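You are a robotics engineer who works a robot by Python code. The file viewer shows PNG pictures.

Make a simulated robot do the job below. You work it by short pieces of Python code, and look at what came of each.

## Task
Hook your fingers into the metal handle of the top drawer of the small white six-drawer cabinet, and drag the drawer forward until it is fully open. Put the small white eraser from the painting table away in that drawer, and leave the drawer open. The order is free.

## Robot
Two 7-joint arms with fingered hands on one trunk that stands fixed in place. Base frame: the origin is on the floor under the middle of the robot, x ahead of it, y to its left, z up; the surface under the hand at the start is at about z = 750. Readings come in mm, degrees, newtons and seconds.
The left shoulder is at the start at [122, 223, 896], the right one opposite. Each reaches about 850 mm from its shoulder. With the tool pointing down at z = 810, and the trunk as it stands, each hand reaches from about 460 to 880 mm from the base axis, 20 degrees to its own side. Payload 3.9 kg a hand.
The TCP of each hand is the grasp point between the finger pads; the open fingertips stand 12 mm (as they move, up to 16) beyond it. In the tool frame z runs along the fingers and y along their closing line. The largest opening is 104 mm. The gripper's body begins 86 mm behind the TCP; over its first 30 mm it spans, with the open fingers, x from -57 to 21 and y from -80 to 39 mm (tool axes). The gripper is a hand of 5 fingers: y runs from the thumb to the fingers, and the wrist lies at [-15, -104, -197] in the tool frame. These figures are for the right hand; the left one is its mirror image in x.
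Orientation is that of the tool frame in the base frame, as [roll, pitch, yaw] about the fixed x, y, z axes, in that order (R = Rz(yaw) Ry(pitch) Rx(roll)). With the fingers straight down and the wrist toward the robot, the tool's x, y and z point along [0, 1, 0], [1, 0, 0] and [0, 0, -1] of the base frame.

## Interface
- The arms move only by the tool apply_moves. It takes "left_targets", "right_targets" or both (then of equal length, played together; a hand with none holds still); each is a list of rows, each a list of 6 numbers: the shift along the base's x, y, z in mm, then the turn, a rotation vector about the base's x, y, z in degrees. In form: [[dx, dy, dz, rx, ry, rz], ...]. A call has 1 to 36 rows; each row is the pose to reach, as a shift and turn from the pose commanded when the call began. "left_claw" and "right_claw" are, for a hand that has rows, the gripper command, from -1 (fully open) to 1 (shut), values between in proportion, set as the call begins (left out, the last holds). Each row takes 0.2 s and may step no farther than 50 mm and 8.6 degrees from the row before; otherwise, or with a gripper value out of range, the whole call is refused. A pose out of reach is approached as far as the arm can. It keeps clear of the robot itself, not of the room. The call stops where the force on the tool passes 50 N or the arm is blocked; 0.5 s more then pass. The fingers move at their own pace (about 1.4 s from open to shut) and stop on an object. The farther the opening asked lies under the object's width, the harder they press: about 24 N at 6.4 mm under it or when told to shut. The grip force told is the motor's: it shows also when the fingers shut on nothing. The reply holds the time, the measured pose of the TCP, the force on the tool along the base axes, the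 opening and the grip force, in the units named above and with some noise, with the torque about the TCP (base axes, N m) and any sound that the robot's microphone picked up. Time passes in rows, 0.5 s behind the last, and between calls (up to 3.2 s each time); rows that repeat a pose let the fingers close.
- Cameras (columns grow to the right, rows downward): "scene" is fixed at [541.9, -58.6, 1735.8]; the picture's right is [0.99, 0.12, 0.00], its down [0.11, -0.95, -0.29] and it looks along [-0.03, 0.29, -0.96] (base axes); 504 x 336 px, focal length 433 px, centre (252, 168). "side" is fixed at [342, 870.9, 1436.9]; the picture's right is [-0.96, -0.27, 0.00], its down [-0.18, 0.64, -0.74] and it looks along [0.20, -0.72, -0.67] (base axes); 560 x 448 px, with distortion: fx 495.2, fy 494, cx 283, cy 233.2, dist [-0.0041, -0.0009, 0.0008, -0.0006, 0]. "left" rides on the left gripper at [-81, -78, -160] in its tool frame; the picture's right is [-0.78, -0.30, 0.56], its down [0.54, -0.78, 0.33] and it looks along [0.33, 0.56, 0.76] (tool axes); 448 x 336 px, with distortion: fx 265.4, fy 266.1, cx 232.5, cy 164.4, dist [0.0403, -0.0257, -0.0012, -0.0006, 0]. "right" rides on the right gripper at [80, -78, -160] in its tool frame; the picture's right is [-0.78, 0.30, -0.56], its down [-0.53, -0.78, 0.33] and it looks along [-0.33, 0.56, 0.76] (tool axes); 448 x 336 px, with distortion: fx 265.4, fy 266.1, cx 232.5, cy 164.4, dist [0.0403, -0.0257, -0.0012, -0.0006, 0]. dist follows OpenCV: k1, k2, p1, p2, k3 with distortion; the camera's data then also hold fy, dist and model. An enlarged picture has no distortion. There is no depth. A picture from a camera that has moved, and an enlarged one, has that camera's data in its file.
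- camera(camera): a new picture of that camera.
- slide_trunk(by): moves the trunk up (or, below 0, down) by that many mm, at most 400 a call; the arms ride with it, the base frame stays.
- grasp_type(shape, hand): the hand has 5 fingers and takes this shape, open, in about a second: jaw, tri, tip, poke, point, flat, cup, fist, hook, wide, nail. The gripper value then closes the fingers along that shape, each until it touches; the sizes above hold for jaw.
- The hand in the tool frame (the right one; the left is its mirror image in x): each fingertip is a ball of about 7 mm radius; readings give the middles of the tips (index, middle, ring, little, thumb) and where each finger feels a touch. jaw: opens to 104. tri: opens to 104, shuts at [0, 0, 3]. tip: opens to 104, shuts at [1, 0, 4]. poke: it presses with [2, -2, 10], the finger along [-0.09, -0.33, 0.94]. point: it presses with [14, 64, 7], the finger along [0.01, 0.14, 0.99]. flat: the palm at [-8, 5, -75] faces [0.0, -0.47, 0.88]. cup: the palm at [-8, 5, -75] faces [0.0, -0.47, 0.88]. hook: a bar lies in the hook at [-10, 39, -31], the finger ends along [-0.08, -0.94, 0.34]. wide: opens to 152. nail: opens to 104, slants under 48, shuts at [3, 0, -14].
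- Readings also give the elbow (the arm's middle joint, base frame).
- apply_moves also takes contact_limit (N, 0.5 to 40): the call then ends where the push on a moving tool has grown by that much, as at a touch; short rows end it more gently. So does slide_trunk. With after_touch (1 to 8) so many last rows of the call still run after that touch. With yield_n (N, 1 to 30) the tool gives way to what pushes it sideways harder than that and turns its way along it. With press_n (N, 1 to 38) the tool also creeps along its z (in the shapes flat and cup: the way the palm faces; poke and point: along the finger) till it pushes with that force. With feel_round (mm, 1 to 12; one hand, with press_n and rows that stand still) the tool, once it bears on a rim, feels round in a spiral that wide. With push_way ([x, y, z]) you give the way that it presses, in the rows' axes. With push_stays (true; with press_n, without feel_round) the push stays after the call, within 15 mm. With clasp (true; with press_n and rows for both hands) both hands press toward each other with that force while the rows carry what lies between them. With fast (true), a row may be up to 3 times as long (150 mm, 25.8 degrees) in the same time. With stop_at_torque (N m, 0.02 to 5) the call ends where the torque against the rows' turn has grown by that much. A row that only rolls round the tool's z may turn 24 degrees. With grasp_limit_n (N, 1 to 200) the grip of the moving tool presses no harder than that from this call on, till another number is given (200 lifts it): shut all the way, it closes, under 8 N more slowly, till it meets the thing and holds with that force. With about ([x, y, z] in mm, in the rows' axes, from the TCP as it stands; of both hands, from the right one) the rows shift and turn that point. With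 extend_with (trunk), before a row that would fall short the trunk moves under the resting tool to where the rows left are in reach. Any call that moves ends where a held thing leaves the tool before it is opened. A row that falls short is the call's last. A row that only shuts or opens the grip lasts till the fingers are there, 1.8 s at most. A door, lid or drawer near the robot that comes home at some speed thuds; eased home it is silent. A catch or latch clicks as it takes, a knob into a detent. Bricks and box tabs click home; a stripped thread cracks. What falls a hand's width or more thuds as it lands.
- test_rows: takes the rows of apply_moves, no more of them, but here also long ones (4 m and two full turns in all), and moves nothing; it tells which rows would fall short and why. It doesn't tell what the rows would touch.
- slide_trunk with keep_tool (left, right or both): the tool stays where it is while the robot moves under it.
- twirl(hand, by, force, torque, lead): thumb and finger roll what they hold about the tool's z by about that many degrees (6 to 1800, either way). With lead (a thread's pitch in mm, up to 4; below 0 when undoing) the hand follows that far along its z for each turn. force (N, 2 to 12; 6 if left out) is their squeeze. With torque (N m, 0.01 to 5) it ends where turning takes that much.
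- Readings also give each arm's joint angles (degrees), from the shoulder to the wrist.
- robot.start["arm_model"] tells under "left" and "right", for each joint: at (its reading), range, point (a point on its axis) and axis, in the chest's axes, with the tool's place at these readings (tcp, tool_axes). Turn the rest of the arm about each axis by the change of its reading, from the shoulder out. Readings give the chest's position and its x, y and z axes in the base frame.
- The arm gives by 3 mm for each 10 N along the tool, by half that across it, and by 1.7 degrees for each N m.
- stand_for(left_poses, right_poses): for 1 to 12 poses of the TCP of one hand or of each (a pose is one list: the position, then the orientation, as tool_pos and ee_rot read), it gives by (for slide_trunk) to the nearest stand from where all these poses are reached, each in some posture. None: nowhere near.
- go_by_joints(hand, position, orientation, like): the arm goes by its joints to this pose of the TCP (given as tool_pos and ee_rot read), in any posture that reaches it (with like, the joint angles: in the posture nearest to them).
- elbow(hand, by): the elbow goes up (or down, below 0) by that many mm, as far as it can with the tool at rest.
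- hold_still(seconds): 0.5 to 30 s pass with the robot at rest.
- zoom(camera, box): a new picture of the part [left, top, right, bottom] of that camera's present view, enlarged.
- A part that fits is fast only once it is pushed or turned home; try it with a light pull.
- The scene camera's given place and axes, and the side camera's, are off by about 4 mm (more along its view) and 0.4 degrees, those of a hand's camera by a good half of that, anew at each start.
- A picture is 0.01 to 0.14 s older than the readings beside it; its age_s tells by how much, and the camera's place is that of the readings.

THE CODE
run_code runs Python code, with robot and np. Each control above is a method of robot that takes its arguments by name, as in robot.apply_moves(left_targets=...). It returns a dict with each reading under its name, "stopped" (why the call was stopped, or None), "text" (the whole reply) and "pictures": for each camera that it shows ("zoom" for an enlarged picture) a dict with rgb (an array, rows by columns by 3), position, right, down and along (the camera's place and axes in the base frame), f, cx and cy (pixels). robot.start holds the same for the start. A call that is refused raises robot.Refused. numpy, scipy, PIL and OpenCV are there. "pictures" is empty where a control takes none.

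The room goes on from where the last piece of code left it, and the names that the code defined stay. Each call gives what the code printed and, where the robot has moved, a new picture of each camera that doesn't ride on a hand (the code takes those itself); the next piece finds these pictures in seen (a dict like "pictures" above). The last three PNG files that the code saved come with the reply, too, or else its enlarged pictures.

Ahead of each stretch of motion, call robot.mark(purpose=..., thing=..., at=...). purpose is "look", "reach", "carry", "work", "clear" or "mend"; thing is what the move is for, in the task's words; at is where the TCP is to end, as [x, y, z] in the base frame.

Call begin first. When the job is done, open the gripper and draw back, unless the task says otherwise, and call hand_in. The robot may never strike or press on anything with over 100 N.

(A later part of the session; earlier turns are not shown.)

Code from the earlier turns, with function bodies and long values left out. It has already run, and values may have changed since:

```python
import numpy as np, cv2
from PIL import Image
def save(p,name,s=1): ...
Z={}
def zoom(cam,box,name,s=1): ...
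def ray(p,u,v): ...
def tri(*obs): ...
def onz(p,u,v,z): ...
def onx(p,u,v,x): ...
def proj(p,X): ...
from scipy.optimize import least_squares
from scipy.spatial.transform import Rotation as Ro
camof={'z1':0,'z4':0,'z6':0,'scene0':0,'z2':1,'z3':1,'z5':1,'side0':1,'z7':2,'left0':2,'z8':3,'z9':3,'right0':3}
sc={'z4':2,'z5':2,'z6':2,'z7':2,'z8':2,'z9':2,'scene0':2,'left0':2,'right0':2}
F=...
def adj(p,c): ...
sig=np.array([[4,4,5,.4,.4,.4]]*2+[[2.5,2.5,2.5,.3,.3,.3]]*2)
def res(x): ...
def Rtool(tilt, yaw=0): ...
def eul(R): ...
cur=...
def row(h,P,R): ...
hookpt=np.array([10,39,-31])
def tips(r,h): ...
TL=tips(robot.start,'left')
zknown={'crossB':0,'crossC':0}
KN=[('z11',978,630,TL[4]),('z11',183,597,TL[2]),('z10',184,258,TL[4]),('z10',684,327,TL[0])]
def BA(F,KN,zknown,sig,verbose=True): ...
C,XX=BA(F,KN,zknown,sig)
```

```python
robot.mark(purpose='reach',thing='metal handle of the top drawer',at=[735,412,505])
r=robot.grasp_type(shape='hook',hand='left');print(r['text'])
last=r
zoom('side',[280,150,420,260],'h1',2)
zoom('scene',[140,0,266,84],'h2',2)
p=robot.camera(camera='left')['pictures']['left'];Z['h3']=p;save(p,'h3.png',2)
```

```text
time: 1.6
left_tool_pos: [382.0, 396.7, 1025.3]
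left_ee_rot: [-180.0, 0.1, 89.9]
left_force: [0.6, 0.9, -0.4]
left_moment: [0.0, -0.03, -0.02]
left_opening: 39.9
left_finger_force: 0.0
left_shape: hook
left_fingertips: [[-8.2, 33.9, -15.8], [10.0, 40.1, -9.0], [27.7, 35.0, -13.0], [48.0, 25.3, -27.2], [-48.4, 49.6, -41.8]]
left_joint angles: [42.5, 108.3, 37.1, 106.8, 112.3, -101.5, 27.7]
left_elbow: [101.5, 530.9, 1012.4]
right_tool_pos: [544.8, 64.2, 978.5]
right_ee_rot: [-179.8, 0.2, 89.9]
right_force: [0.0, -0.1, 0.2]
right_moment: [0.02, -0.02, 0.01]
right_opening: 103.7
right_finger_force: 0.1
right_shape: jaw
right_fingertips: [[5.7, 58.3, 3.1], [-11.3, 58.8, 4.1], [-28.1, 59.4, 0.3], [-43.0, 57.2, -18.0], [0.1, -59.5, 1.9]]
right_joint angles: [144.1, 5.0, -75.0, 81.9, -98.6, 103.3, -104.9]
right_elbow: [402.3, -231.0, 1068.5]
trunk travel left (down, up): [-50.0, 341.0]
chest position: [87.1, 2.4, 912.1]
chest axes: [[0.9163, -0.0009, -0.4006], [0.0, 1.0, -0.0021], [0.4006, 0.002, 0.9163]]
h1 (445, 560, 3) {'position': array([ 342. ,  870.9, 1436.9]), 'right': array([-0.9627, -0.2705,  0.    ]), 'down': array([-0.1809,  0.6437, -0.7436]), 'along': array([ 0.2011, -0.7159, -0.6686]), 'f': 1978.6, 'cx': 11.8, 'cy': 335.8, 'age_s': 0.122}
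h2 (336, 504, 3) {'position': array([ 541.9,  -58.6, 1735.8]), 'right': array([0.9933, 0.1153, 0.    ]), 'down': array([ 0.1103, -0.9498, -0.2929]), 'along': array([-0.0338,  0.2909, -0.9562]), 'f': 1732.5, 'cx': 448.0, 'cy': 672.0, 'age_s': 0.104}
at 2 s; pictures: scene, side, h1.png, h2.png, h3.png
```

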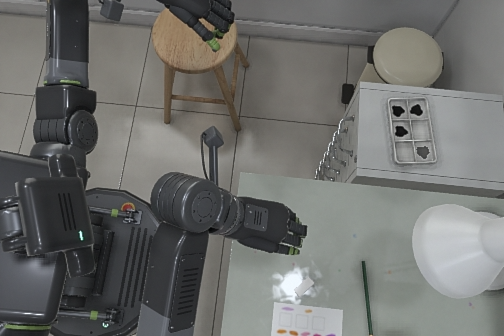

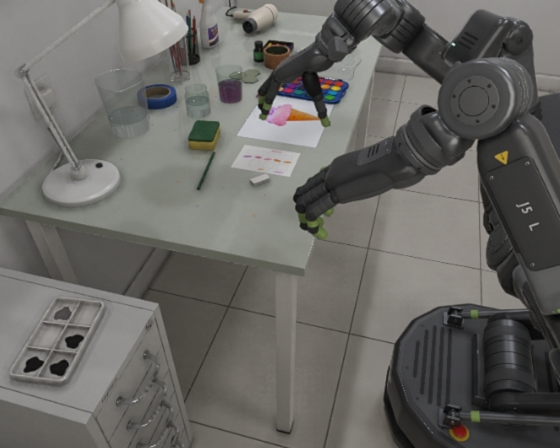

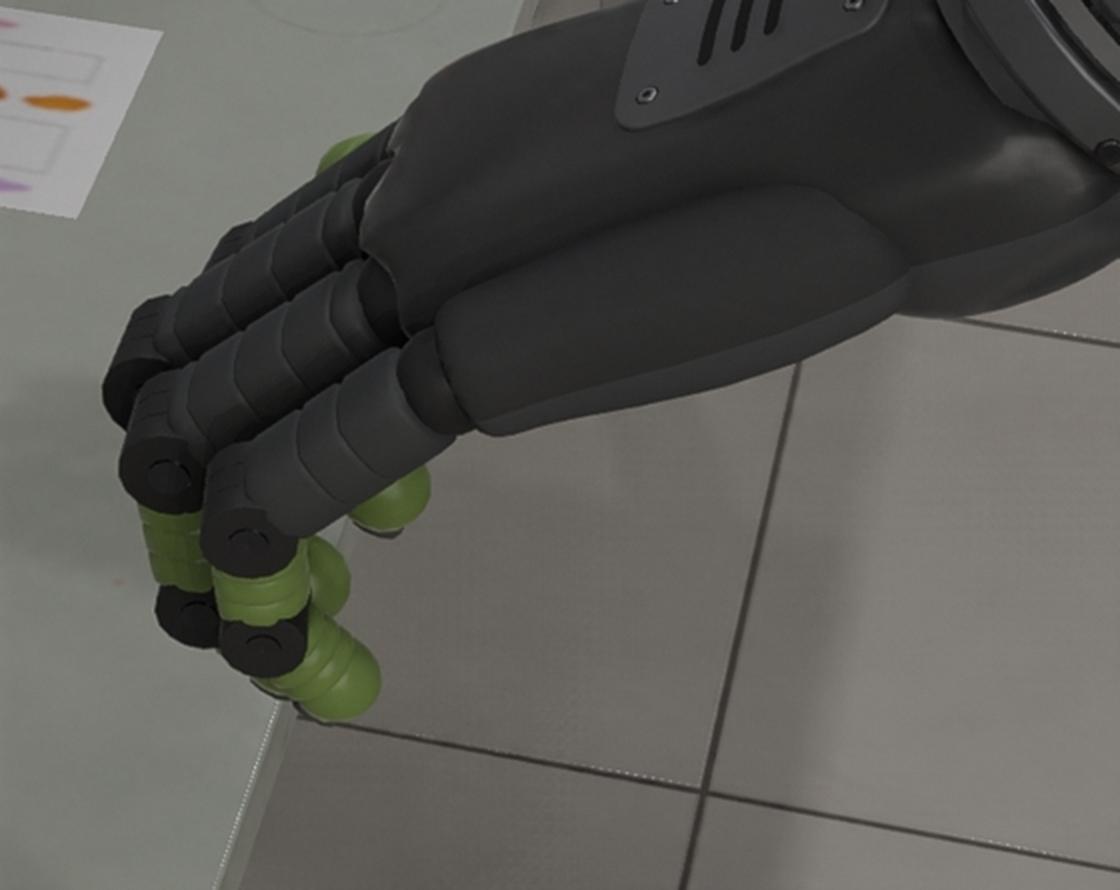

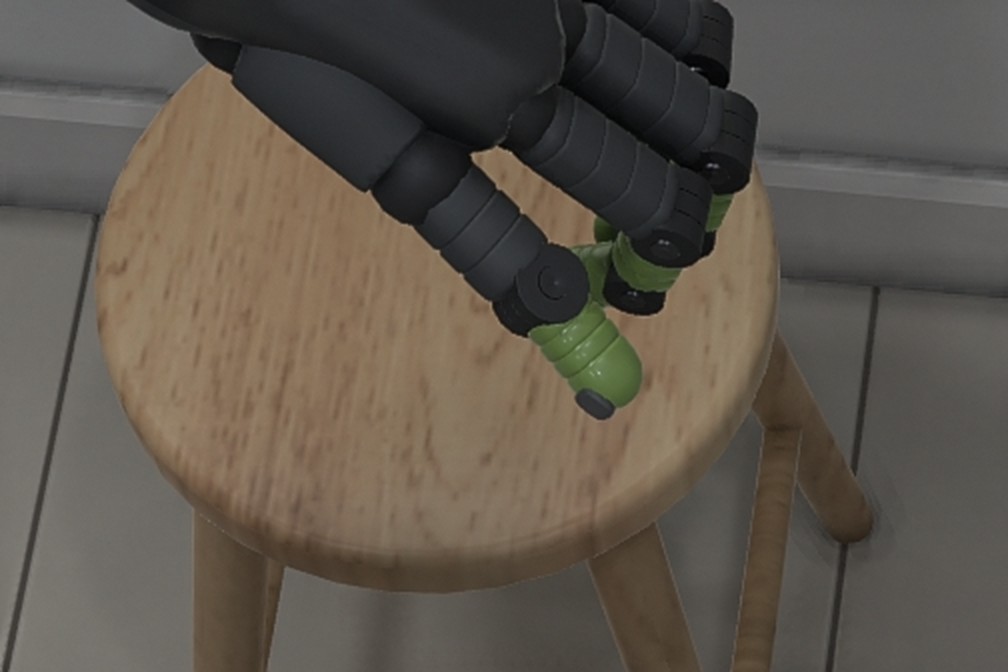

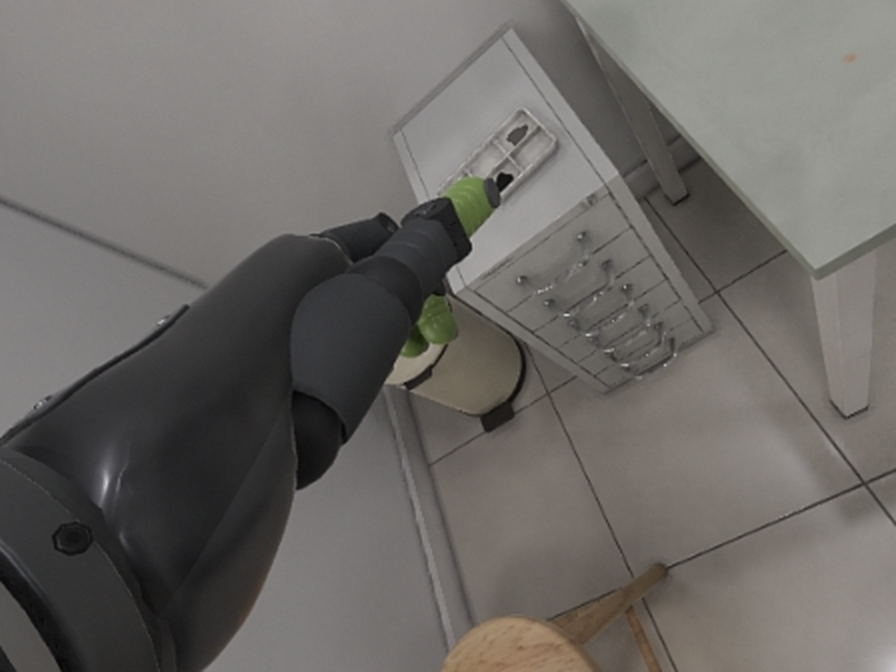

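```python
camof.update({'h1':1,'h2':0,'h3':2});sc.update({'h1':2,'h2':2,'h3':2})
def pose(r,h='left'): return np.array(r[h+'_tool_pos']),Ro.from_euler('xyz',r[h+'_ee_rot'],degrees=True)
P,R=pose(last)
def ontool(k,u,v,x):
    o,d=ray(adj(Z[k],C[camof[k]]),u/2,v/2);o=R.inv().apply(o-P);d=R.inv().apply(d)
    return (o+d*(x-o[0])/d[0]).round(1)
print('little pip',ontool('h1',247,540,56),'dip',ontool('h1',263,645,56),'tip',ontool('h1',345,682,48))
print('ring mcp',ontool('h1',385,295,30),'pip',ontool('h1',170,478,37),'dip',ontool('h1',197,615,36))
print('index mcp',ontool('h2',532,122,-11),'pip',ontool('h2',665,243,-18),'dip',ontool('h2',638,297,-16))
print('middle pip',ontool('h2',712,166,1),'thumb',ontool('h2',610,375,-48.4),ontool('h2',550,282,-45))
tp=np.array(last['left_fingertips'])
for tilt in [20,30,40,45,50,60]:
    Rr=Rtool(tilt)
    pts=np.r_[tp,[[10,58,-16],[10,65,-41],[10,27,-72],[15,-104,-197],[-81,-78,-160]]]
    print(tilt,(Rr.apply(pts-np.array([10,39,-31])))[:,[0,2]].round(0).tolist())
```

```text
little pip [ 56.   45.  -54.2] dip [ 56.   41.9 -35.4] tip [ 48.   31.1 -24. ]
ring mcp [ 30.   32.6 -80.5] pip [ 37.   60.7 -46.9] dip [ 36.   56.1 -20.8]
index mcp [-11.   32.1 -77.1] pip [-18.   59.4 -48.9] dip [-16.   51.5 -24.4]
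middle pip [  1.   67.4 -51. ] thumb [-48.4  51.1 -43.4] [-45.   40.2 -71. ]
20 [[13.0, -10.0], [21.0, -6.0], [16.0, -10.0], [-1.0, -14.0], [-7.0, 14.0], [21.0, 13.0], [-1.0, 28.0], [-43.0, 3.0], [-205.0, -78.0], [-161.0, -66.0]]
30 [[11.0, -12.0], [20.0, -10.0], [14.0, -12.0], [-4.0, -14.0], [-4.0, 15.0], [22.0, 9.0], [4.0, 28.0], [-42.0, 10.0], [-215.0, -41.0], [-170.0, -37.0]]
40 [[8.0, -14.0], [18.0, -13.0], [11.0, -15.0], [-6.0, -13.0], [-1.0, 15.0], [24.0, 5.0], [9.0, 26.0], [-39.0, 17.0], [-219.0, -3.0], [-174.0, -7.0]]
45 [[7.0, -14.0], [16.0, -15.0], [10.0, -16.0], [-7.0, -12.0], [-0.0, 15.0], [24.0, 3.0], [11.0, 25.0], [-37.0, 21.0], [-218.0, 16.0], [-174.0, 8.0]]
50 [[6.0, -15.0], [15.0, -16.0], [9.0, -16.0], [-8.0, -12.0], [1.0, 15.0], [24.0, 1.0], [13.0, 24.0], [-36.0, 24.0], [-216.0, 35.0], [-173.0, 24.0]]
60 [[3.0, -16.0], [12.0, -19.0], [6.0, -18.0], [-10.0, -10.0], [4.0, 15.0], [24.0, -3.0], [18.0, 22.0], [-31.0, 30.0], [-207.0, 72.0], [-166.0, 53.0]]
at 2 s; pictures: none, as the robot has not moved
```

```python
from PIL import ImageDraw
def overlay(k,pts,name,s=2,rad=None,adjust=True):
    p=adj(Z[k],C[camof[k]]) if adjust else Z[k]
    im=Image.fromarray(np.asarray(p['rgb']).astype(np.uint8));im=im.resize((im.width*s,im.height*s),Image.LANCZOS);d=ImageDraw.Draw(im)
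    for i,X in enumerate(pts):
        u,v=proj(p,X)*s;rr=3 if rad is None else rad*p['f']*s/((np.array(X)-p['position'])@p['along'])
        d.ellipse([u-rr,v-rr,u+rr,v+rr],outline=(255,0,0));d.text((u,v),str(i),fill=(255,255,0))
    im.save(name)
T=tips(last,'left')
overlay('h1',T,'o1.png',rad=7);overlay('h2',T,'o2.png',rad=7);overlay('h3',T,'o3.png',rad=7)
```

```text
at 2 s; pictures: o1.png, o2.png, o3.png
```

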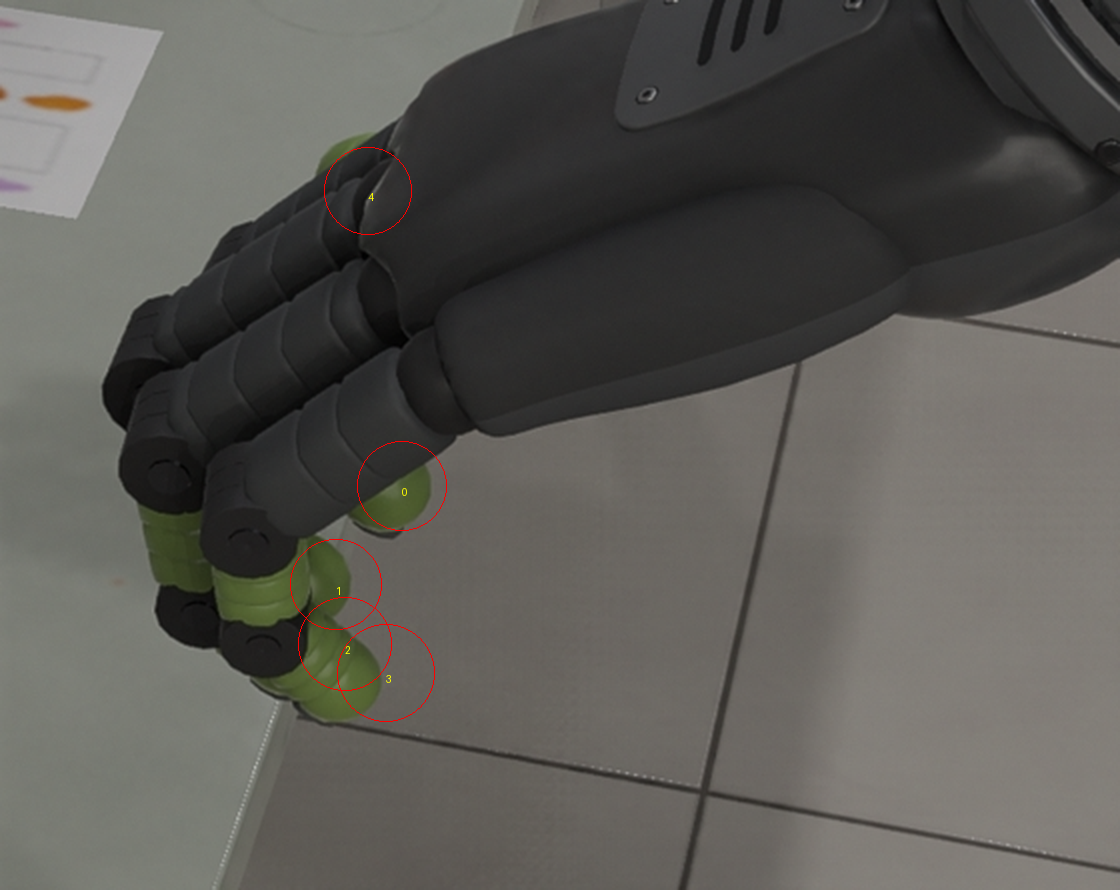

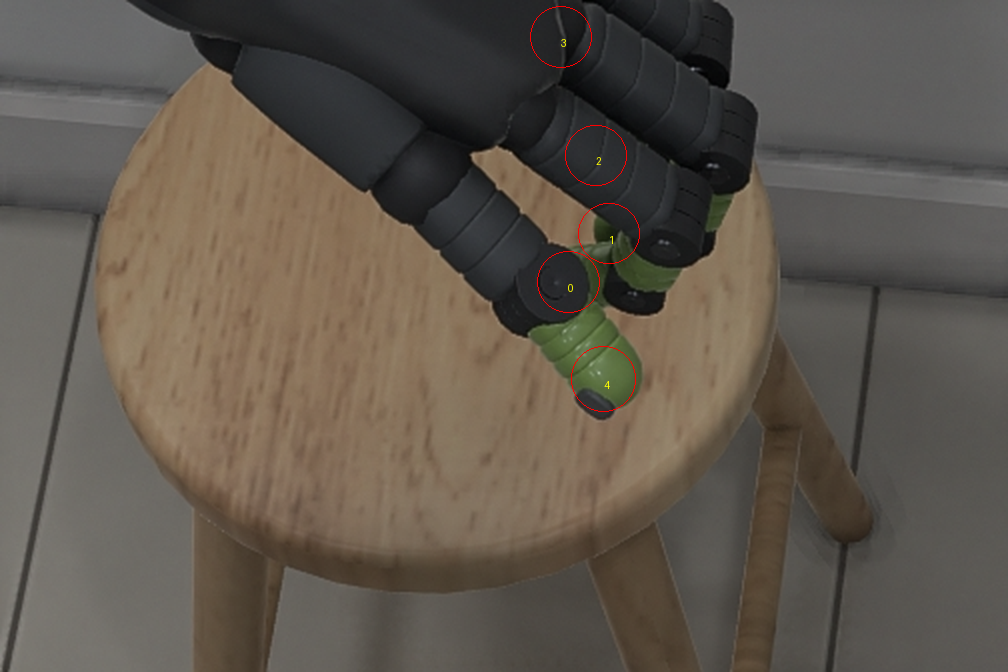

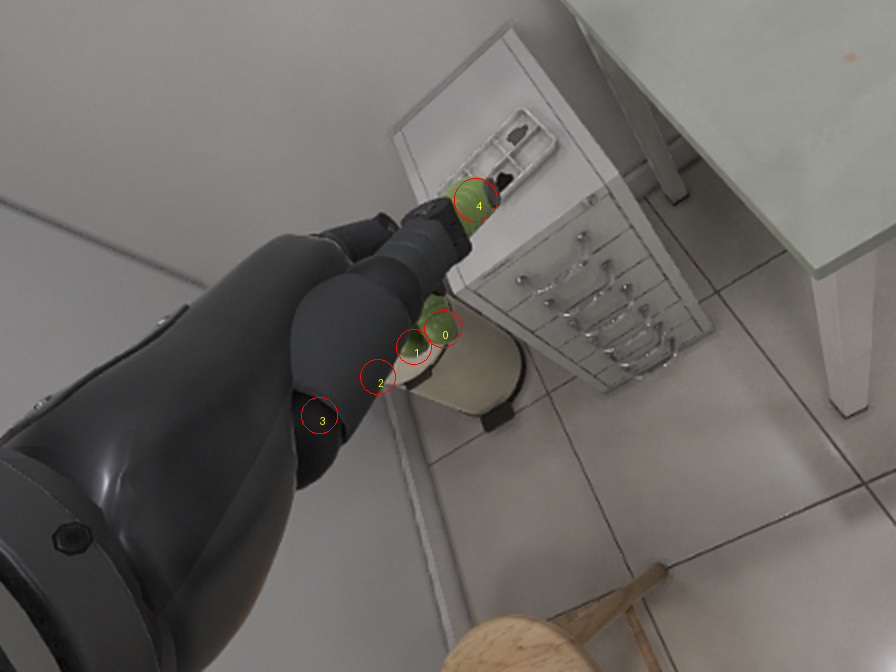

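```python
A={k:adj(Z[k],C[camof[k]]) for k in camof}
zh=552.2
b4=np.array([onz(A['z4'],u/2,v/2,zh) for u,v in [(487,172),(440,176),(405,190),(385,225),(372,280),(368,330),(370,400),(380,450),(410,478),(450,492),(475,497)]])
b5=np.array([onz(A['z5'],u/2,v/2,zh) for u,v in [(390,727),(450,733),(510,724),(560,698),(610,645),(675,555),(705,470),(720,400),(700,350),(660,328),(630,313)]])
print(b4[:,:2].tolist());print(b5[:,:2].tolist())
# handle model, relative to the bar's middle
hp=np.array([[42,55],[28,53.5],[16,49],[8,40],[3.5,27],[0.8,12],[0,0]])
hp=np.r_[hp,hp[-2::-1]*[1,-1]]
H=np.concatenate([np.linspace(hp[i],hp[i+1],6)[:-1] for i in range(len(hp)-1)]);H=np.c_[H,np.zeros(len(H))]
fing={'i':[(-11,32,-77),(-10,59,-47),(-9,52,-22),(-8.2,34.5,-15.8)],
'm':[(9,34,-80),(9.5,66,-46),(10,60,-17),(10,41,-9.5)],
'r':[(29,31,-80),(29,60,-48),(28,55,-21),(27.7,36.5,-13)],
'l':[(47,20,-78),(48,45,-54),(48,42,-35),(48,27,-26.5)],
't':[(-20,-10,-110),(-30,18,-88),(-40,40,-68),(-48,50,-42)]}
def samp(f):
    f=np.array(f,float);rad=[9.5,8.3,7.3,6.8]
    return np.concatenate([np.linspace(np.r_[f[i],rad[i]],np.r_[f[i+1],rad[i+1]],6) for i in range(3)])
FS={k:samp(v) for k,v in fing.items()};FA=np.concatenate(list(FS.values()))
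def Rhand(tilt,yaw,roll): return Ro.from_euler('z',yaw,degrees=True)*Ro.from_euler('x',roll,degrees=True)*Rtool(tilt)
mt=np.array([10,41,-9.5])
def clear(Rr,off,S=FA,up=(0,4,8,12,16,22,30,40)):
    Q=Rr.apply(S[:,:3]-mt)+off
    c=(42-Q[:,0]-S[:,3])[Q[:,2]<75].min()
    for u in up:
        d=np.linalg.norm((Q+[0,0,u])[:,None]-H[None],axis=2).min(1)-S[:,3]-5.5
        c=min(c,d.min())
    return c
out=[]
for tilt in [20,25,30,35,40,45,50]:
  for yaw in [0,-8,-14,-20]:
    for roll in [-8,0,8,16]:
      Rr=Rhand(tilt,yaw,roll);best=(-99,)
      for x in range(18,36,2):
        for y in range(-20,22,5):
            c=clear(Rr,np.array([x,y,-13]),up=(0,6,12,20,30))
            if c>best[0]:best=(round(c,1),x,y)
      out.append((best,tilt,yaw,roll))
for t in [20,25,30,35,40,45,50]:
    print(sorted([o for o in out if o[1]==t],reverse=True)[:4],[o for o in out if o[1:]==(t,0,0)])
```

```text
[[775.0, 475.8], [760.4, 472.9], [749.8, 466.9], [744.1, 454.4], [741.1, 435.5], [740.7, 418.7], [742.5, 395.6], [746.4, 379.6], [756.0, 371.6], [768.4, 368.4], [776.1, 367.6]]
[[776.9, 477.7], [763.7, 475.4], [752.2, 469.9], [744.7, 461.4], [740.2, 446.9], [736.6, 422.7], [740.0, 401.1], [745.1, 383.4], [755.7, 372.4], [767.5, 369.5], [776.2, 367.7]]
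[((np.float64(-1.4), 30, 20), 20, -8, 0), ((np.float64(-1.6), 30, 20), 20, -14, 0), ((np.float64(-2.5), 30, 20), 20, -20, 0), ((np.float64(-2.5), 26, 15), 20, 0, 0)] [((np.float64(-2.5), 26, 15), 20, 0, 0)]
[((np.float64(-0.3), 28, 20), 25, -8, 0), ((np.float64(-0.6), 28, 20), 25, -14, 0), ((np.float64(-1.1), 26, 15), 25, 0, 0), ((np.float64(-1.5), 30, 20), 25, -20, 0)] [((np.float64(-1.1), 26, 15), 25, 0, 0)]
[((np.float64(0.3), 26, 20), 30, -8, 0), ((np.float64(0.1), 26, 20), 30, -14, 0), ((np.float64(0.1), 24, 15), 30, 0, 0), ((np.float64(-0.7), 26, 20), 30, -8, 8)] [((np.float64(0.1), 24, 15), 30, 0, 0)]
[((np.float64(-0.1), 26, 20), 35, -8, 0), ((np.float64(-0.2), 30, -10), 35, -20, 0), ((np.float64(-0.3), 28, 20), 35, 0, 0), ((np.float64(-0.4), 28, 20), 35, -14, -8)] [((np.float64(-0.3), 28, 20), 35, 0, 0)]
[((np.float64(0.2), 26, 20), 40, -14, -8), ((np.float64(-0.1), 28, 20), 40, -8, -8), ((np.float64(-0.6), 26, 20), 40, -8, 0), ((np.float64(-0.6), 24, 15), 40, 0, -8)] [((np.float64(-0.9), 28, 20), 40, 0, 0)]
[((np.float64(0.2), 26, 20), 45, -8, -8), ((np.float64(-0.5), 26, 20), 45, -14, -8), ((np.float64(-0.7), 26, 20), 45, 0, -8), ((np.float64(-0.9), 26, 20), 45, -8, 0)] [((np.float64(-1.4), 26, 20), 45, 0, 0)]
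[((np.float64(-0.8), 28, -5), 50, -20, 16), ((np.float64(-0.9), 24, 20), 50, -8, -8), ((np.float64(-1.0), 26, 20), 50, 0, -8), ((np.float64(-1.2), 26, 20), 50, -8, 0)] [((np.float64(-1.5), 26, 20), 50, 0, 0)]
at 2 s; pictures: none, as the robot has not moved
```

```python
def clear(Rr,off,S=FA,up=(0,6,12,20,30),front=43.5):
    Q=Rr.apply(S[:,:3]-mt)+off
    c=(front-Q[:,0]-S[:,3])[Q[:,2]<75].min()
    for u in up:
        d=np.linalg.norm((Q+[0,0,u])[:,None]-H[None],axis=2).min(1)-S[:,3]-5.3
        c=min(c,d.min())
    return c
out=[]
for tilt in [25,30,35,40,45,55]:
  for yaw in [-10,-15,-20,-25]:
    for roll in [-8,0,8,16]:
      Rr=Rhand(tilt,yaw,roll);best=(-99,)
      for x in np.arange(24,36,1.5):
        for y in range(-16,3,3):
            c=clear(Rr,np.array([x,y,-12]))
            if c>best[0]:best=(round(float(c),1),float(x),y)
      out.append((best,tilt,yaw,roll))
for t in [25,30,35,40,45,55]:
    print(sorted([o for o in out if o[1]==t],reverse=True)[:5])
```

```text
[((-0.6, 34.5, -4), 25, -20, 8), ((-0.6, 34.5, -7), 25, -15, 8), ((-0.9, 34.5, -13), 25, -10, 8), ((-1.1, 34.5, -1), 25, -25, 8), ((-2.5, 34.5, -4), 25, -10, 16)]
[((1.0, 33.0, -7), 30, -15, 8), ((0.5, 33.0, -4), 30, -20, 8), ((0.5, 33.0, -13), 30, -10, 8), ((-0.6, 33.0, -4), 30, -25, 8), ((-0.9, 34.5, -7), 30, -10, 16)]
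[((0.8, 31.5, -7), 35, -20, 8), ((0.8, 31.5, -10), 35, -15, 8), ((0.3, 30.0, -10), 35, -20, 0), ((0.2, 31.5, -16), 35, -10, 8), ((0.1, 31.5, -10), 35, -15, 0)]
[((0.8, 30.0, -7), 40, -20, 8), ((0.5, 30.0, -13), 40, -15, 8), ((0.2, 31.5, -4), 40, -20, 16), ((-0.0, 30.0, -10), 40, -15, 0), ((-0.1, 30.0, -10), 40, -20, 0)]
[((-0.0, 30.0, -4), 45, -20, 16), ((-0.3, 30.0, -10), 45, -15, 16), ((-0.5, 28.5, -7), 45, -20, 8), ((-0.6, 30.0, -4), 45, -25, 16), ((-0.7, 28.5, -10), 45, -15, 0)]
[((-0.9, 27.0, -4), 55, -20, 16), ((-1.1, 27.0, -10), 55, -15, 16), ((-1.3, 27.0, -1), 55, -25, 16), ((-1.8, 27.0, -10), 55, -15, 8), ((-1.8, 27.0, -10), 55, -15, 0)]
at 2 s; pictures: none, as the robot has not moved
```

```python
from scipy.interpolate import CubicSpline, PchipInterpolator
from scipy.spatial.transform import Slerp
def bez(ctrl,t):
    pts=[np.array(c,float) for c in ctrl]
    while len(pts)>1: pts=[a*(1-t)+b*t for a,b in zip(pts[:-1],pts[1:])]
    return pts[0]
def plan(h,ctrl,R1,step=38,rstep=6,n=None,rspan=(0,1),base=None):
    P0,R0=base if base else pose(last,h)
    ts=np.linspace(0,1,400);pp=np.array([bez([P0]+list(ctrl),t) for t in ts])
    s=np.r_[0,np.cumsum(np.linalg.norm(np.diff(pp,axis=0),axis=1))]
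    rv=(R1*R0.inv()).as_rotvec(degrees=True)
    for N in ([n] if n else range(2,37)):
        u=np.arange(1,N+1)/N;e=0.35*u+0.65*(3*u**2-2*u**3)
        Pn=np.array([np.interp(e*s[-1],s,pp[:,i]) for i in range(3)]).T
        w=np.clip((e-rspan[0])/(rspan[1]-rspan[0]),0,1)
        rows=np.c_[Pn-P0,w[:,None]*rv]
        d=np.diff(np.r_[np.zeros((1,6)),rows],axis=0)
        if np.linalg.norm(d[:,:3],axis=1).max()<=step and np.linalg.norm(d[:,3:],axis=1).max()<=rstep:break
    return rows.round(2).tolist()
def brief(r,h='left'):
    print('stopped:',r['stopped'])
    print('\n'.join(l for l in r['text'].split('\n') if not l.startswith('right' if h=='left' else 'left') and not l.startswith('chest axes')))
bar=np.array([739,422,552.])
Rh=Rhand(35,-17,7)
def tcp_for(tip,Rr=Rh): return np.array(tip,float)-Rr.apply(mt)
Ppre=tcp_for(bar+[12,-9,55]);print(Ppre,eul(Rh),tcp_for(bar+[31.5,-9,-12]))
rows=plan('left',[[560,420,850],Ppre+[-50,0,90],Ppre],Rh,step=42)
print(len(rows),robot.test_rows(left_targets=rows)['text'])
robot.mark(purpose='reach',thing='metal handle of the top drawer',at=tcp_for(bar+[31.5,-9,-12]).round().tolist())
last=robot.apply_moves(left_targets=rows,left_claw=-1);brief(last)
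p=robot.camera(camera='left')['pictures']['left'];Z['p1']=p;save(p,'p1.png',2)
zoom('side',[70,290,220,410],'p2',2)
zoom('scene',[290,90,395,170],'p3',2)
```

```text
[734.44175122 412.65782398 567.03805169] [125.  -7.  73.] [753.94175122 412.65782398 500.03805169]
19 every row is in reach
left fingertips at the last pose, as now bent (base frame): [[735.0, 398.0, 605.0], [749.0, 412.0, 609.0], [749.0, 431.0, 609.0], [738.0, 455.0, 611.0], [711.0, 360.0, 628.0]]
stopped: None
time: 6.6
left_tool_pos: [732.5, 412.0, 570.8]
left_ee_rot: [125.0, -6.9, 73.1]
left_force: [0.5, -0.4, 0.2]
left_moment: [-0.02, -0.02, 0.01]
left_opening: 39.9
left_finger_force: 0.1
left_shape: hook
left_fingertips: [[-7.9, 33.1, -16.1], [9.7, 36.9, -11.1], [28.1, 31.6, -15.3], [47.0, 20.2, -29.2], [-49.4, 48.9, -41.5]]
left_joint angles: [44.4, 24.3, 14.3, 61.8, 110.7, -40.3, -100.8]
left_elbow: [244.6, 359.6, 626.6]
left joints allow a turn about the tool's z of: [120.0, -360.0]
trunk travel left (down, up): [-50.0, 341.0]
chest position: [87.5, 1.1, 911.9]
p2 (445, 560, 3) {'position': array([ 342. ,  870.9, 1436.9]), 'right': array([-0.9627, -0.2705,  0.    ]), 'down': array([-0.1809,  0.6437, -0.7436]), 'along': array([ 0.2011, -0.7159, -0.6686]), 'f': 1832.7, 'cx': 790.5, 'cy': -210.5, 'age_s': 0.106}
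p3 (336, 504, 3) {'position': array([ 541.9,  -58.6, 1735.8]), 'right': array([0.9933, 0.1153, 0.    ]), 'down': array([ 0.1103, -0.9498, -0.2929]), 'along': array([-0.0338,  0.2909, -0.9562]), 'f': 1819.1, 'cx': -128.1, 'cy': 327.6, 'age_s': 0.12}
at 7 s; pictures: scene, side, p1.png, p2.png, p3.png
```

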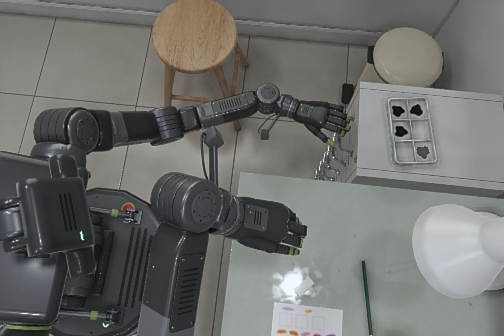

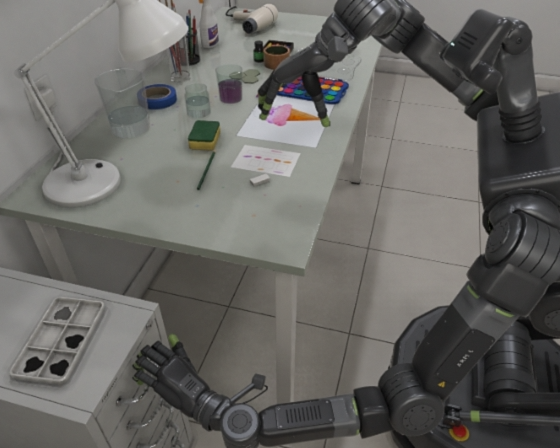

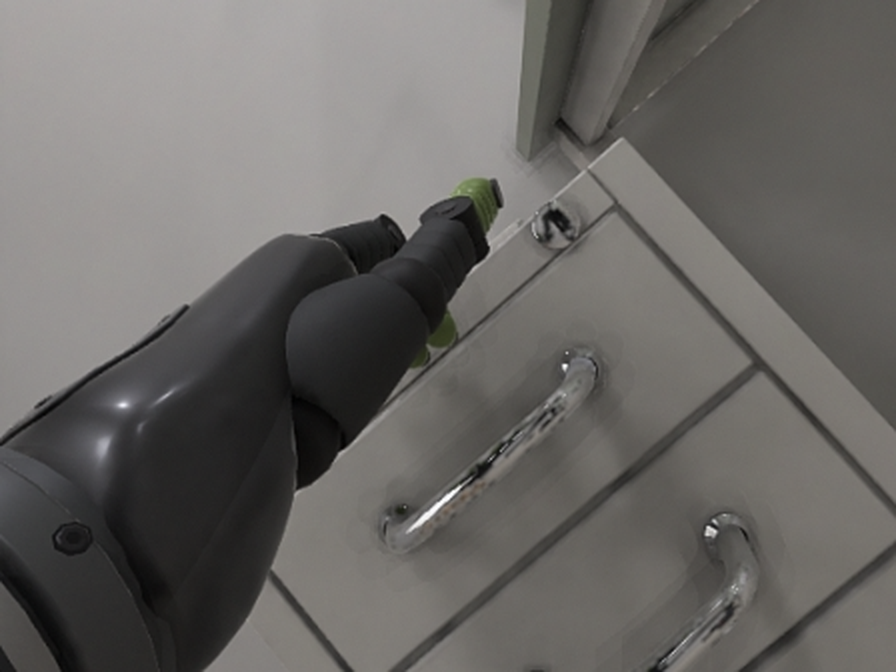

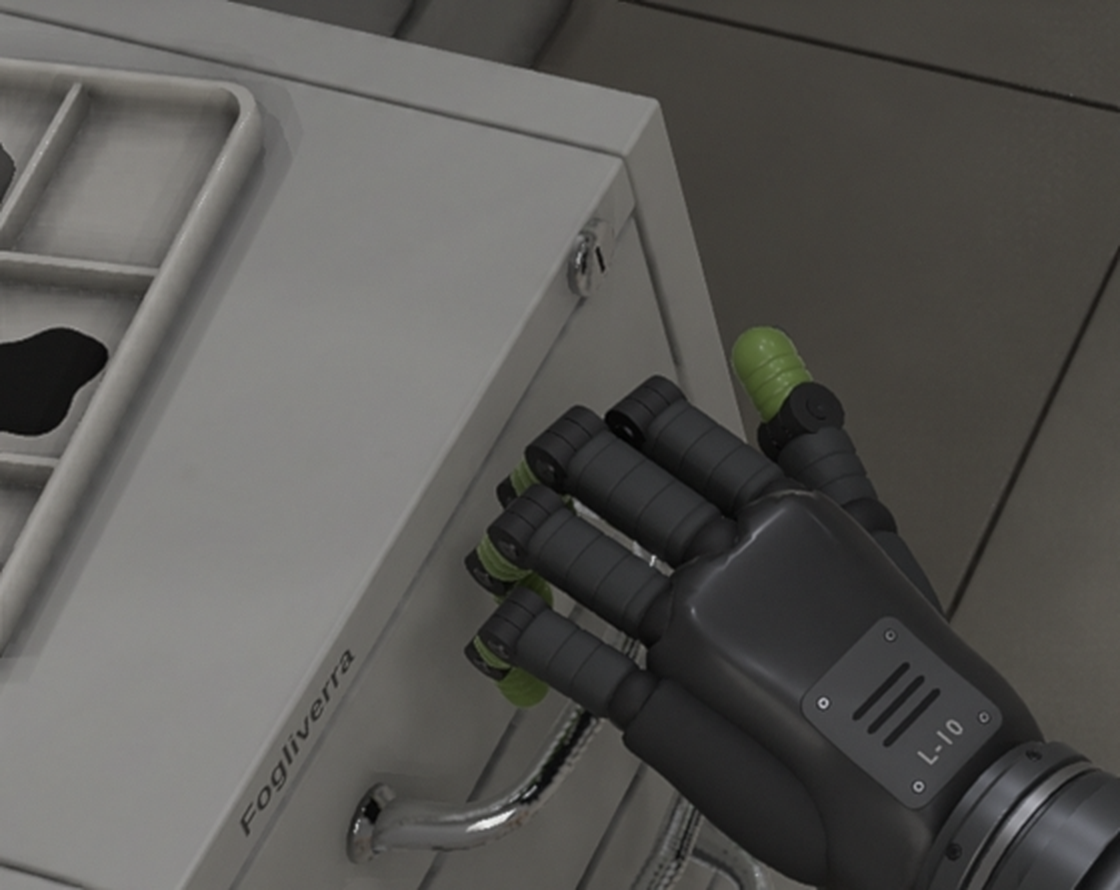

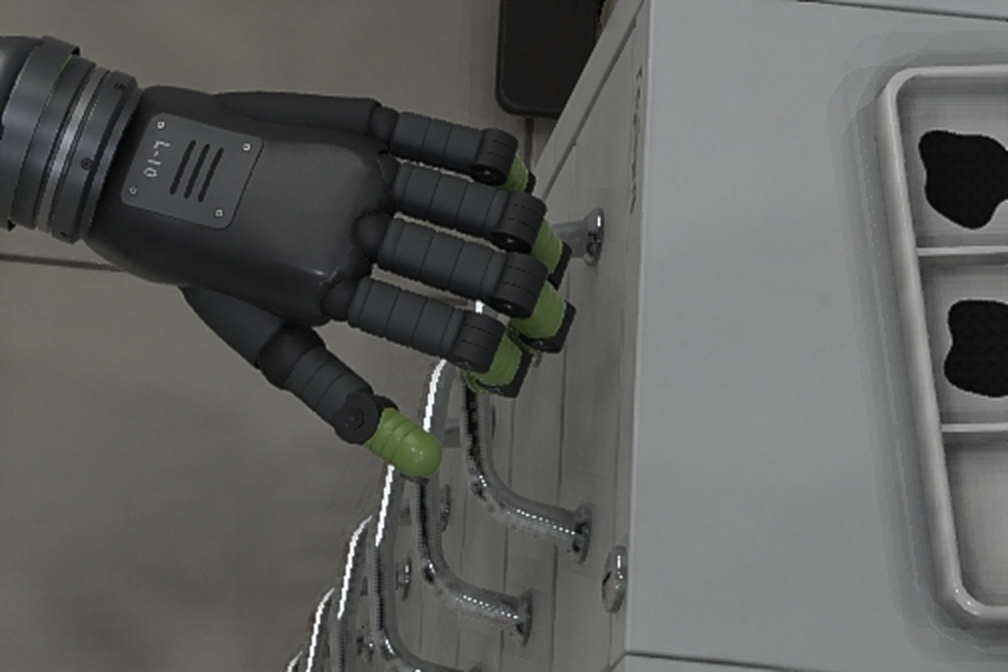

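```python
zoom('left',[170,60,400,290],'p4',2)
zoom('left',[190,70,330,200],'p5',2)
camof.update({'p1':2,'p2':1,'p3':0,'p4':2,'p5':2});sc.update({k:2 for k in ['p1','p2','p3','p4','p5']})
def adj(p,c):
    # camera error in the camera's own axes, so it rides with a hand camera
    q=dict(p);M=np.c_[p['right'],p['down'],p['along']];R=Ro.from_rotvec(M@np.radians(c[3:]))
    q['position']=p['position']+M@c[:3]
    for k in ['right','down','along']: q[k]=R.apply(p[k])
    return q
T1=tips(last,'left');print(T1.round(1))
overlay('p2',T1,'o1.png',rad=7,adjust=False)
```

```text
p4 (333, 448, 3) {'position': array([541.6, 383. , 586.3]), 'right': array([ 0.07  , -0.7545, -0.6525]), 'down': array([ 0.0152,  0.6548, -0.7556]), 'along': array([0.9974, 0.0429, 0.0573]), 'f': 388.0, 'cx': 148.3, 'cy': 150.9, 'age_s': 0.124}
p5 (333, 448, 3) {'position': array([541.6, 383. , 586.3]), 'right': array([ 0.07  , -0.7545, -0.6525]), 'down': array([ 0.0152,  0.6548, -0.7556]), 'along': array([0.9974, 0.0429, 0.0573]), 'f': 684.2, 'cx': 153.5, 'cy': 241.2, 'age_s': 0.124}
[[734.5 398.6 605.9]
 [745.6 413.5 608.3]
 [744.7 433.1 608.6]
 [733.1 456.4 609.5]
 [710.3 359.5 628.3]]
at 7 s; pictures: p4.png, p5.png, o1.png
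```

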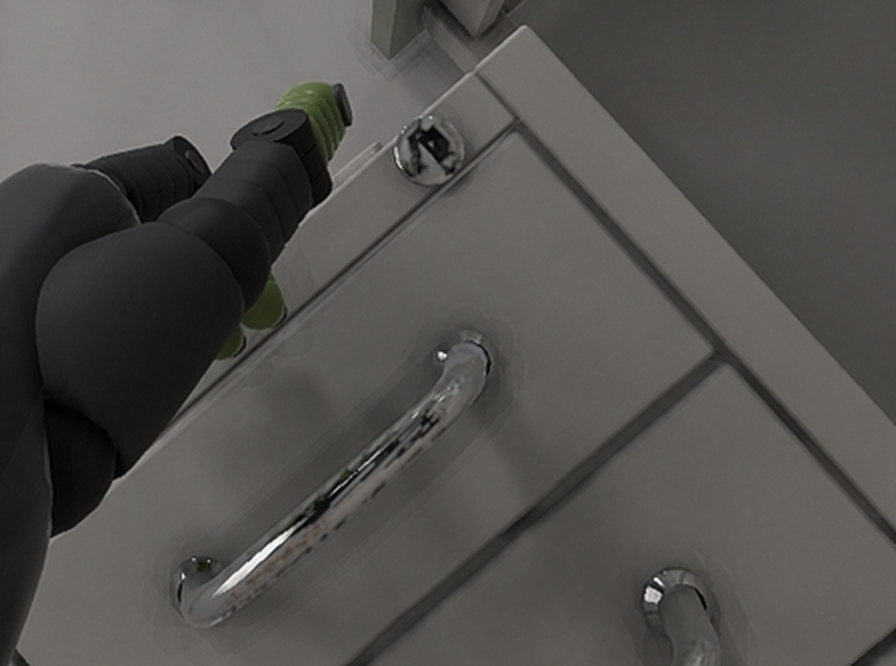

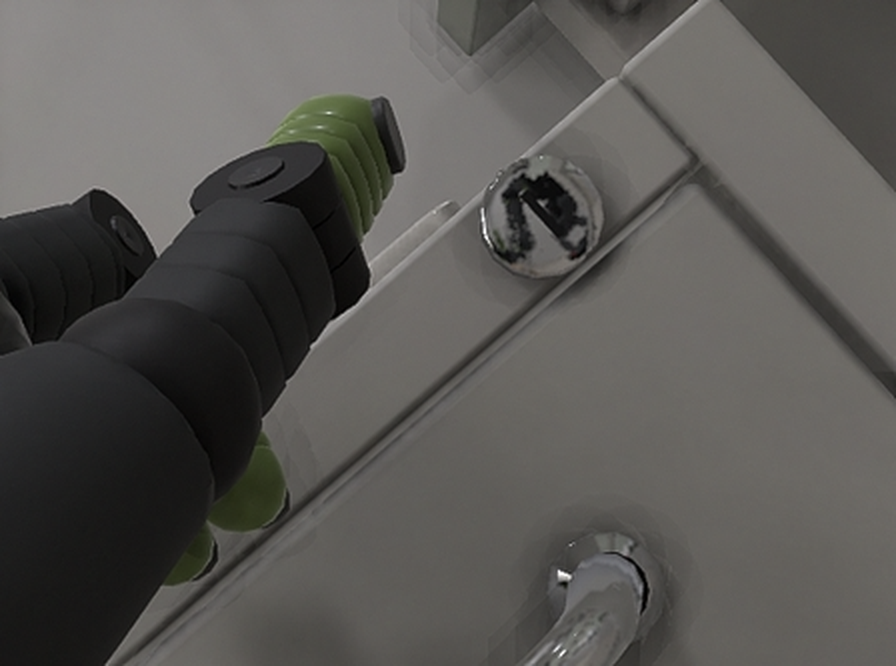

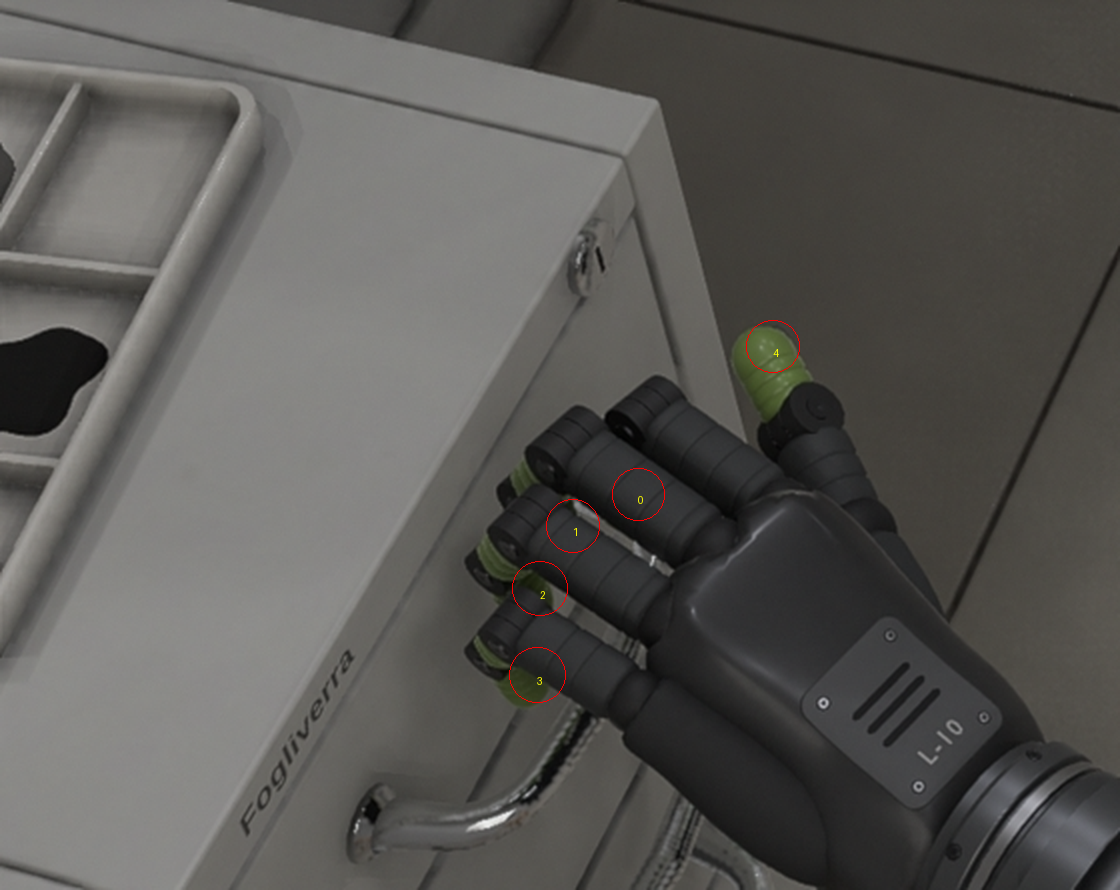

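```python
F['roseL']['p4']=(201,583);F['roseR']['p4']=(463,360);F['cornR']['p4']=(526,25);F['inR']['p4']=(475,72)
F['dr_botR']['p4']=(719,357);F['dr_topR']['p4']=(518,125)
F['rose2R']={'p4':(673,597),'z7':(627,387),'z8':(243,482),'z4':(423,593)}
KN=[('z11',978,630,TL[4]),('z11',183,597,TL[2]),('z10',184,258,TL[4]),('z10',684,327,TL[0]),
    ('p2',763,356,T1[4]),('p2',523,683,T1[3]),('p2',529,596,T1[2]),('p3',416,452,T1[4]),('p5',338,150,T1[4]),('p5',243,487,T1[0])]
sig=np.array([[4,4,8,.4,.4,.4]]*2+[[2.5,2.5,3,.3,.3,.3]]*2)
C,XX=BA(F,KN,zknown,sig)
A={k:adj(Z[k],C[camof[k]]) for k in camof}
P,R=pose(last)
def t2(a,b):
    X,e=tri((A['p2'],a[0]/2,a[1]/2),(A['p3'],b[0]/2,b[1]/2));return X.tolist(),R.inv().apply(X-P).round(1).tolist(),e[0]
print('pip i',t2((645,410),(478,345)),'\npip m',t2((565,443),(520,283)),'\npip r',t2((528,523),(520,220)),'\npip l',t2((512,622),(495,155)))
print('dip m',t2((525,492),(552,323)),'\ndip r',t2((492,568),(548,255)),'\ndip l',t2((490,655),(515,178)))
zh=(XX['roseL'][2]+XX['roseR'][2])/2
print([onz(A['z4'],u/2,v/2,zh)[:2].tolist() for u,v in [(440,176),(405,190),(385,225),(372,280),(368,330),(370,400),(380,450),(410,478),(450,492)]])
print([onz(A['z5'],u/2,v/2,zh)[:2].tolist() for u,v in [(450,733),(510,724),(560,698),(610,645),(675,555),(705,470),(720,400),(700,350),(660,328)]])
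print(onx(A['p4'],340/2,500/2,740))
```

```text
[[-0.44  3.65  9.06 -0.26 -0.01  0.31]
 [ 0.89  0.75  6.9   0.11 -0.04 -0.15]
 [-1.54 -1.1  -8.05  0.06  0.04  0.15]
 [ 0.94 -1.25  0.44 -0.07  0.04 -0.2 ]] 0.3423170086684982
roseL [780.2 479.3 554.4] [779.5 475.5 554. ]
roseR [779.1 369.6 554.5] [778.9 365.8 553.8]
cornR [781.9 285.9 619.5] [781.  281.7 620.3]
inR [781.8 307.2 619.3] [781.4 302.9 619.9]
inL [778.9 543.9 623.2] [780.2 538.5 619.6]
key [775.8 335.5 611.9] [776.  331.  610.4]
e1 [655.7   3.5 764.9] [ 6.564e+02 -7.000e-01  7.619e+02]
e2 [669.3  -9.3 763.8] [670.  -13.6 761.3]
e3 [639.6 -41.1 763.8] [640.3 -45.4 761.4]
e4 [626.1 -28.8 764. ] [626.8 -33.  760.9]
pink [622.2  26.4 754.2] [622.9  21.9 751.2]
pap1 [734.5 -56.7 755.1] [734.7 -61.  752.7]
pap2 [587.2 -57.6 755.3] [587.9 -61.9 752.7]
tab [480.3 225.1 754.5] [481.2 219.4 750.2]
dr_botR [782.8 308.4 503.4] [783.1 305.7 502.9]
dr_topR [782.  306.9 596.5] [781.5 304.5 598.2]
crossB [855.4 685.9   2.9] [ 8.552e+02  6.803e+02 -1.000e-01]
crossC [405.9 669.1  49.6] [406.  681.6  -0. ]
rose2R [776.9 368.6 463.1] [778.5 365.5 458.6]
pip i ([725.2, 393.1, 643.3], [-11.3, 60.1, -43.9], 0.1) 
pip m ([736.2, 412.4, 651.3], [11.1, 67.3, -42.9], 0.2) 
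pip r ([735.2, 435.1, 649.1], [32.1, 59.1, -46.4], 0.0) 
pip l ([727.2, 459.1, 644.8], [52.1, 45.1, -54.5], 0.4)
dip m ([752.8, 412.2, 622.8], [12.3, 52.8, -13.3], 0.8) 
dip r ([750.0, 435.5, 623.7], [33.7, 46.0, -20.1], 0.4) 
dip l ([736.9, 459.9, 627.2], [53.5, 35.7, -36.8], 0.1)
[[759.3, 471.0], [748.6, 465.0], [743.0, 452.5], [740.0, 433.7], [739.6, 416.9], [741.4, 393.9], [745.3, 377.9], [754.9, 369.9], [767.3, 366.7]]
[[762.2, 474.2], [750.8, 468.7], [743.3, 460.2], [738.8, 445.7], [735.3, 421.7], [738.7, 400.1], [743.8, 382.5], [754.3, 371.5], [766.1, 368.6]]
[740.  417.5 552.4]
at 7 s; pictures: none, as the robot has not moved
```

```python
fing={'i':[(-11,32,-77),(-11,60,-44),(-9,50,-21),(-7.9,33.1,-16.1)],
'm':[(9,34,-80),(10.5,66,-43),(11,55,-15),(9.7,36.9,-11.1)],
'r':[(29,31,-80),(31,59,-46.4),(31,48,-20.5),(28.1,31.6,-15.3)],
'l':[(47,20,-78),(51,45,-54.5),(51,36,-35.5),(47,20.2,-29.2)],
't':[(-20,-10,-110),(-30,18,-88),(-40,40,-68),(-49.4,48.9,-41.5)]}
FS={k:samp(v) for k,v in fing.items()};FA=np.concatenate(list(FS.values()))
mt=np.array([9.7,36.9,-11.1]);bar=np.array([738,420.5,553.5])
out=[]
for tilt in [22,26,30,35]:
  for yaw in [-12,-15,-18,-21]:
    for roll in [0,4,8,12]:
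      Rr=Rhand(tilt,yaw,roll);best=(-99,)
      for x in np.arange(26,37,1):
        for y in range(-14,1,2):
            c=clear(Rr,np.array([x,y,-12]),front=44)
            if c>best[0]:best=(round(float(c),1),float(x),y)
      out.append((best,tilt,yaw,roll))
for t in [22,26,30,35]:
    print(sorted([o for o in out if o[1]==t],reverse=True)[:5])
```

```text
[((1.3, 33.0, -8), 22, -15, 8), ((1.1, 33.0, -12), 22, -12, 8), ((0.9, 32.0, -6), 22, -18, 8), ((0.6, 33.0, -4), 22, -12, 12), ((0.6, 32.0, -4), 22, -21, 8)]
[((1.8, 31.0, -6), 26, -15, 8), ((1.8, 31.0, -6), 26, -18, 8), ((1.6, 31.0, -10), 26, -12, 8), ((1.4, 30.0, -10), 26, -18, 4), ((1.2, 32.0, -4), 26, -15, 12)]
[((2.3, 28.0, -8), 30, -18, 4), ((2.0, 29.0, -6), 30, -18, 8), ((2.0, 29.0, -8), 30, -15, 8), ((2.0, 28.0, -6), 30, -21, 4), ((1.8, 29.0, -10), 30, -15, 4)]
[((1.6, 28.0, -10), 35, -18, 8), ((1.4, 27.0, -8), 35, -18, 4), ((1.4, 27.0, -8), 35, -18, 0), ((1.3, 28.0, -8), 35, -15, 12), ((1.3, 27.0, -10), 35, -15, 8)]
at 7 s; pictures: none, as the robot has not moved
```

```python
P,R=pose(last)
print(P+R.apply([-81,-78,-160]),Z['p1']['position'],Z['p4']['position'],Z['p5']['position'])
r=robot.camera(camera='left');print(r['text'],r['pictures']['left']['position'])
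P0,R0=pose(robot.start);print(R0.inv().apply(robot.start['pictures']['left']['position']-P0),R.inv().apply(Z['p1']['position']-P))
print(robot.test_rows(left_targets=[[0,0,0,0,0,0]])['text'])
```

```text
[539.93906376 382.96124273 588.74537291] [541.6 383.  586.3] [541.6 383.  586.3] [541.6 383.  586.3]
taken [541.6 383.  586.3]
[ -80.01235294  -77.26095398 -158.86059413] [ -80.7776237   -79.13472091 -157.27915137]
every row is in reach
left fingertips at the last pose, as now bent (base frame): [[735.0, 398.0, 605.0], [746.0, 413.0, 607.0], [745.0, 433.0, 607.0], [733.0, 456.0, 610.0], [710.0, 359.0, 627.0]]
at 7 s; pictures: scene, side
```

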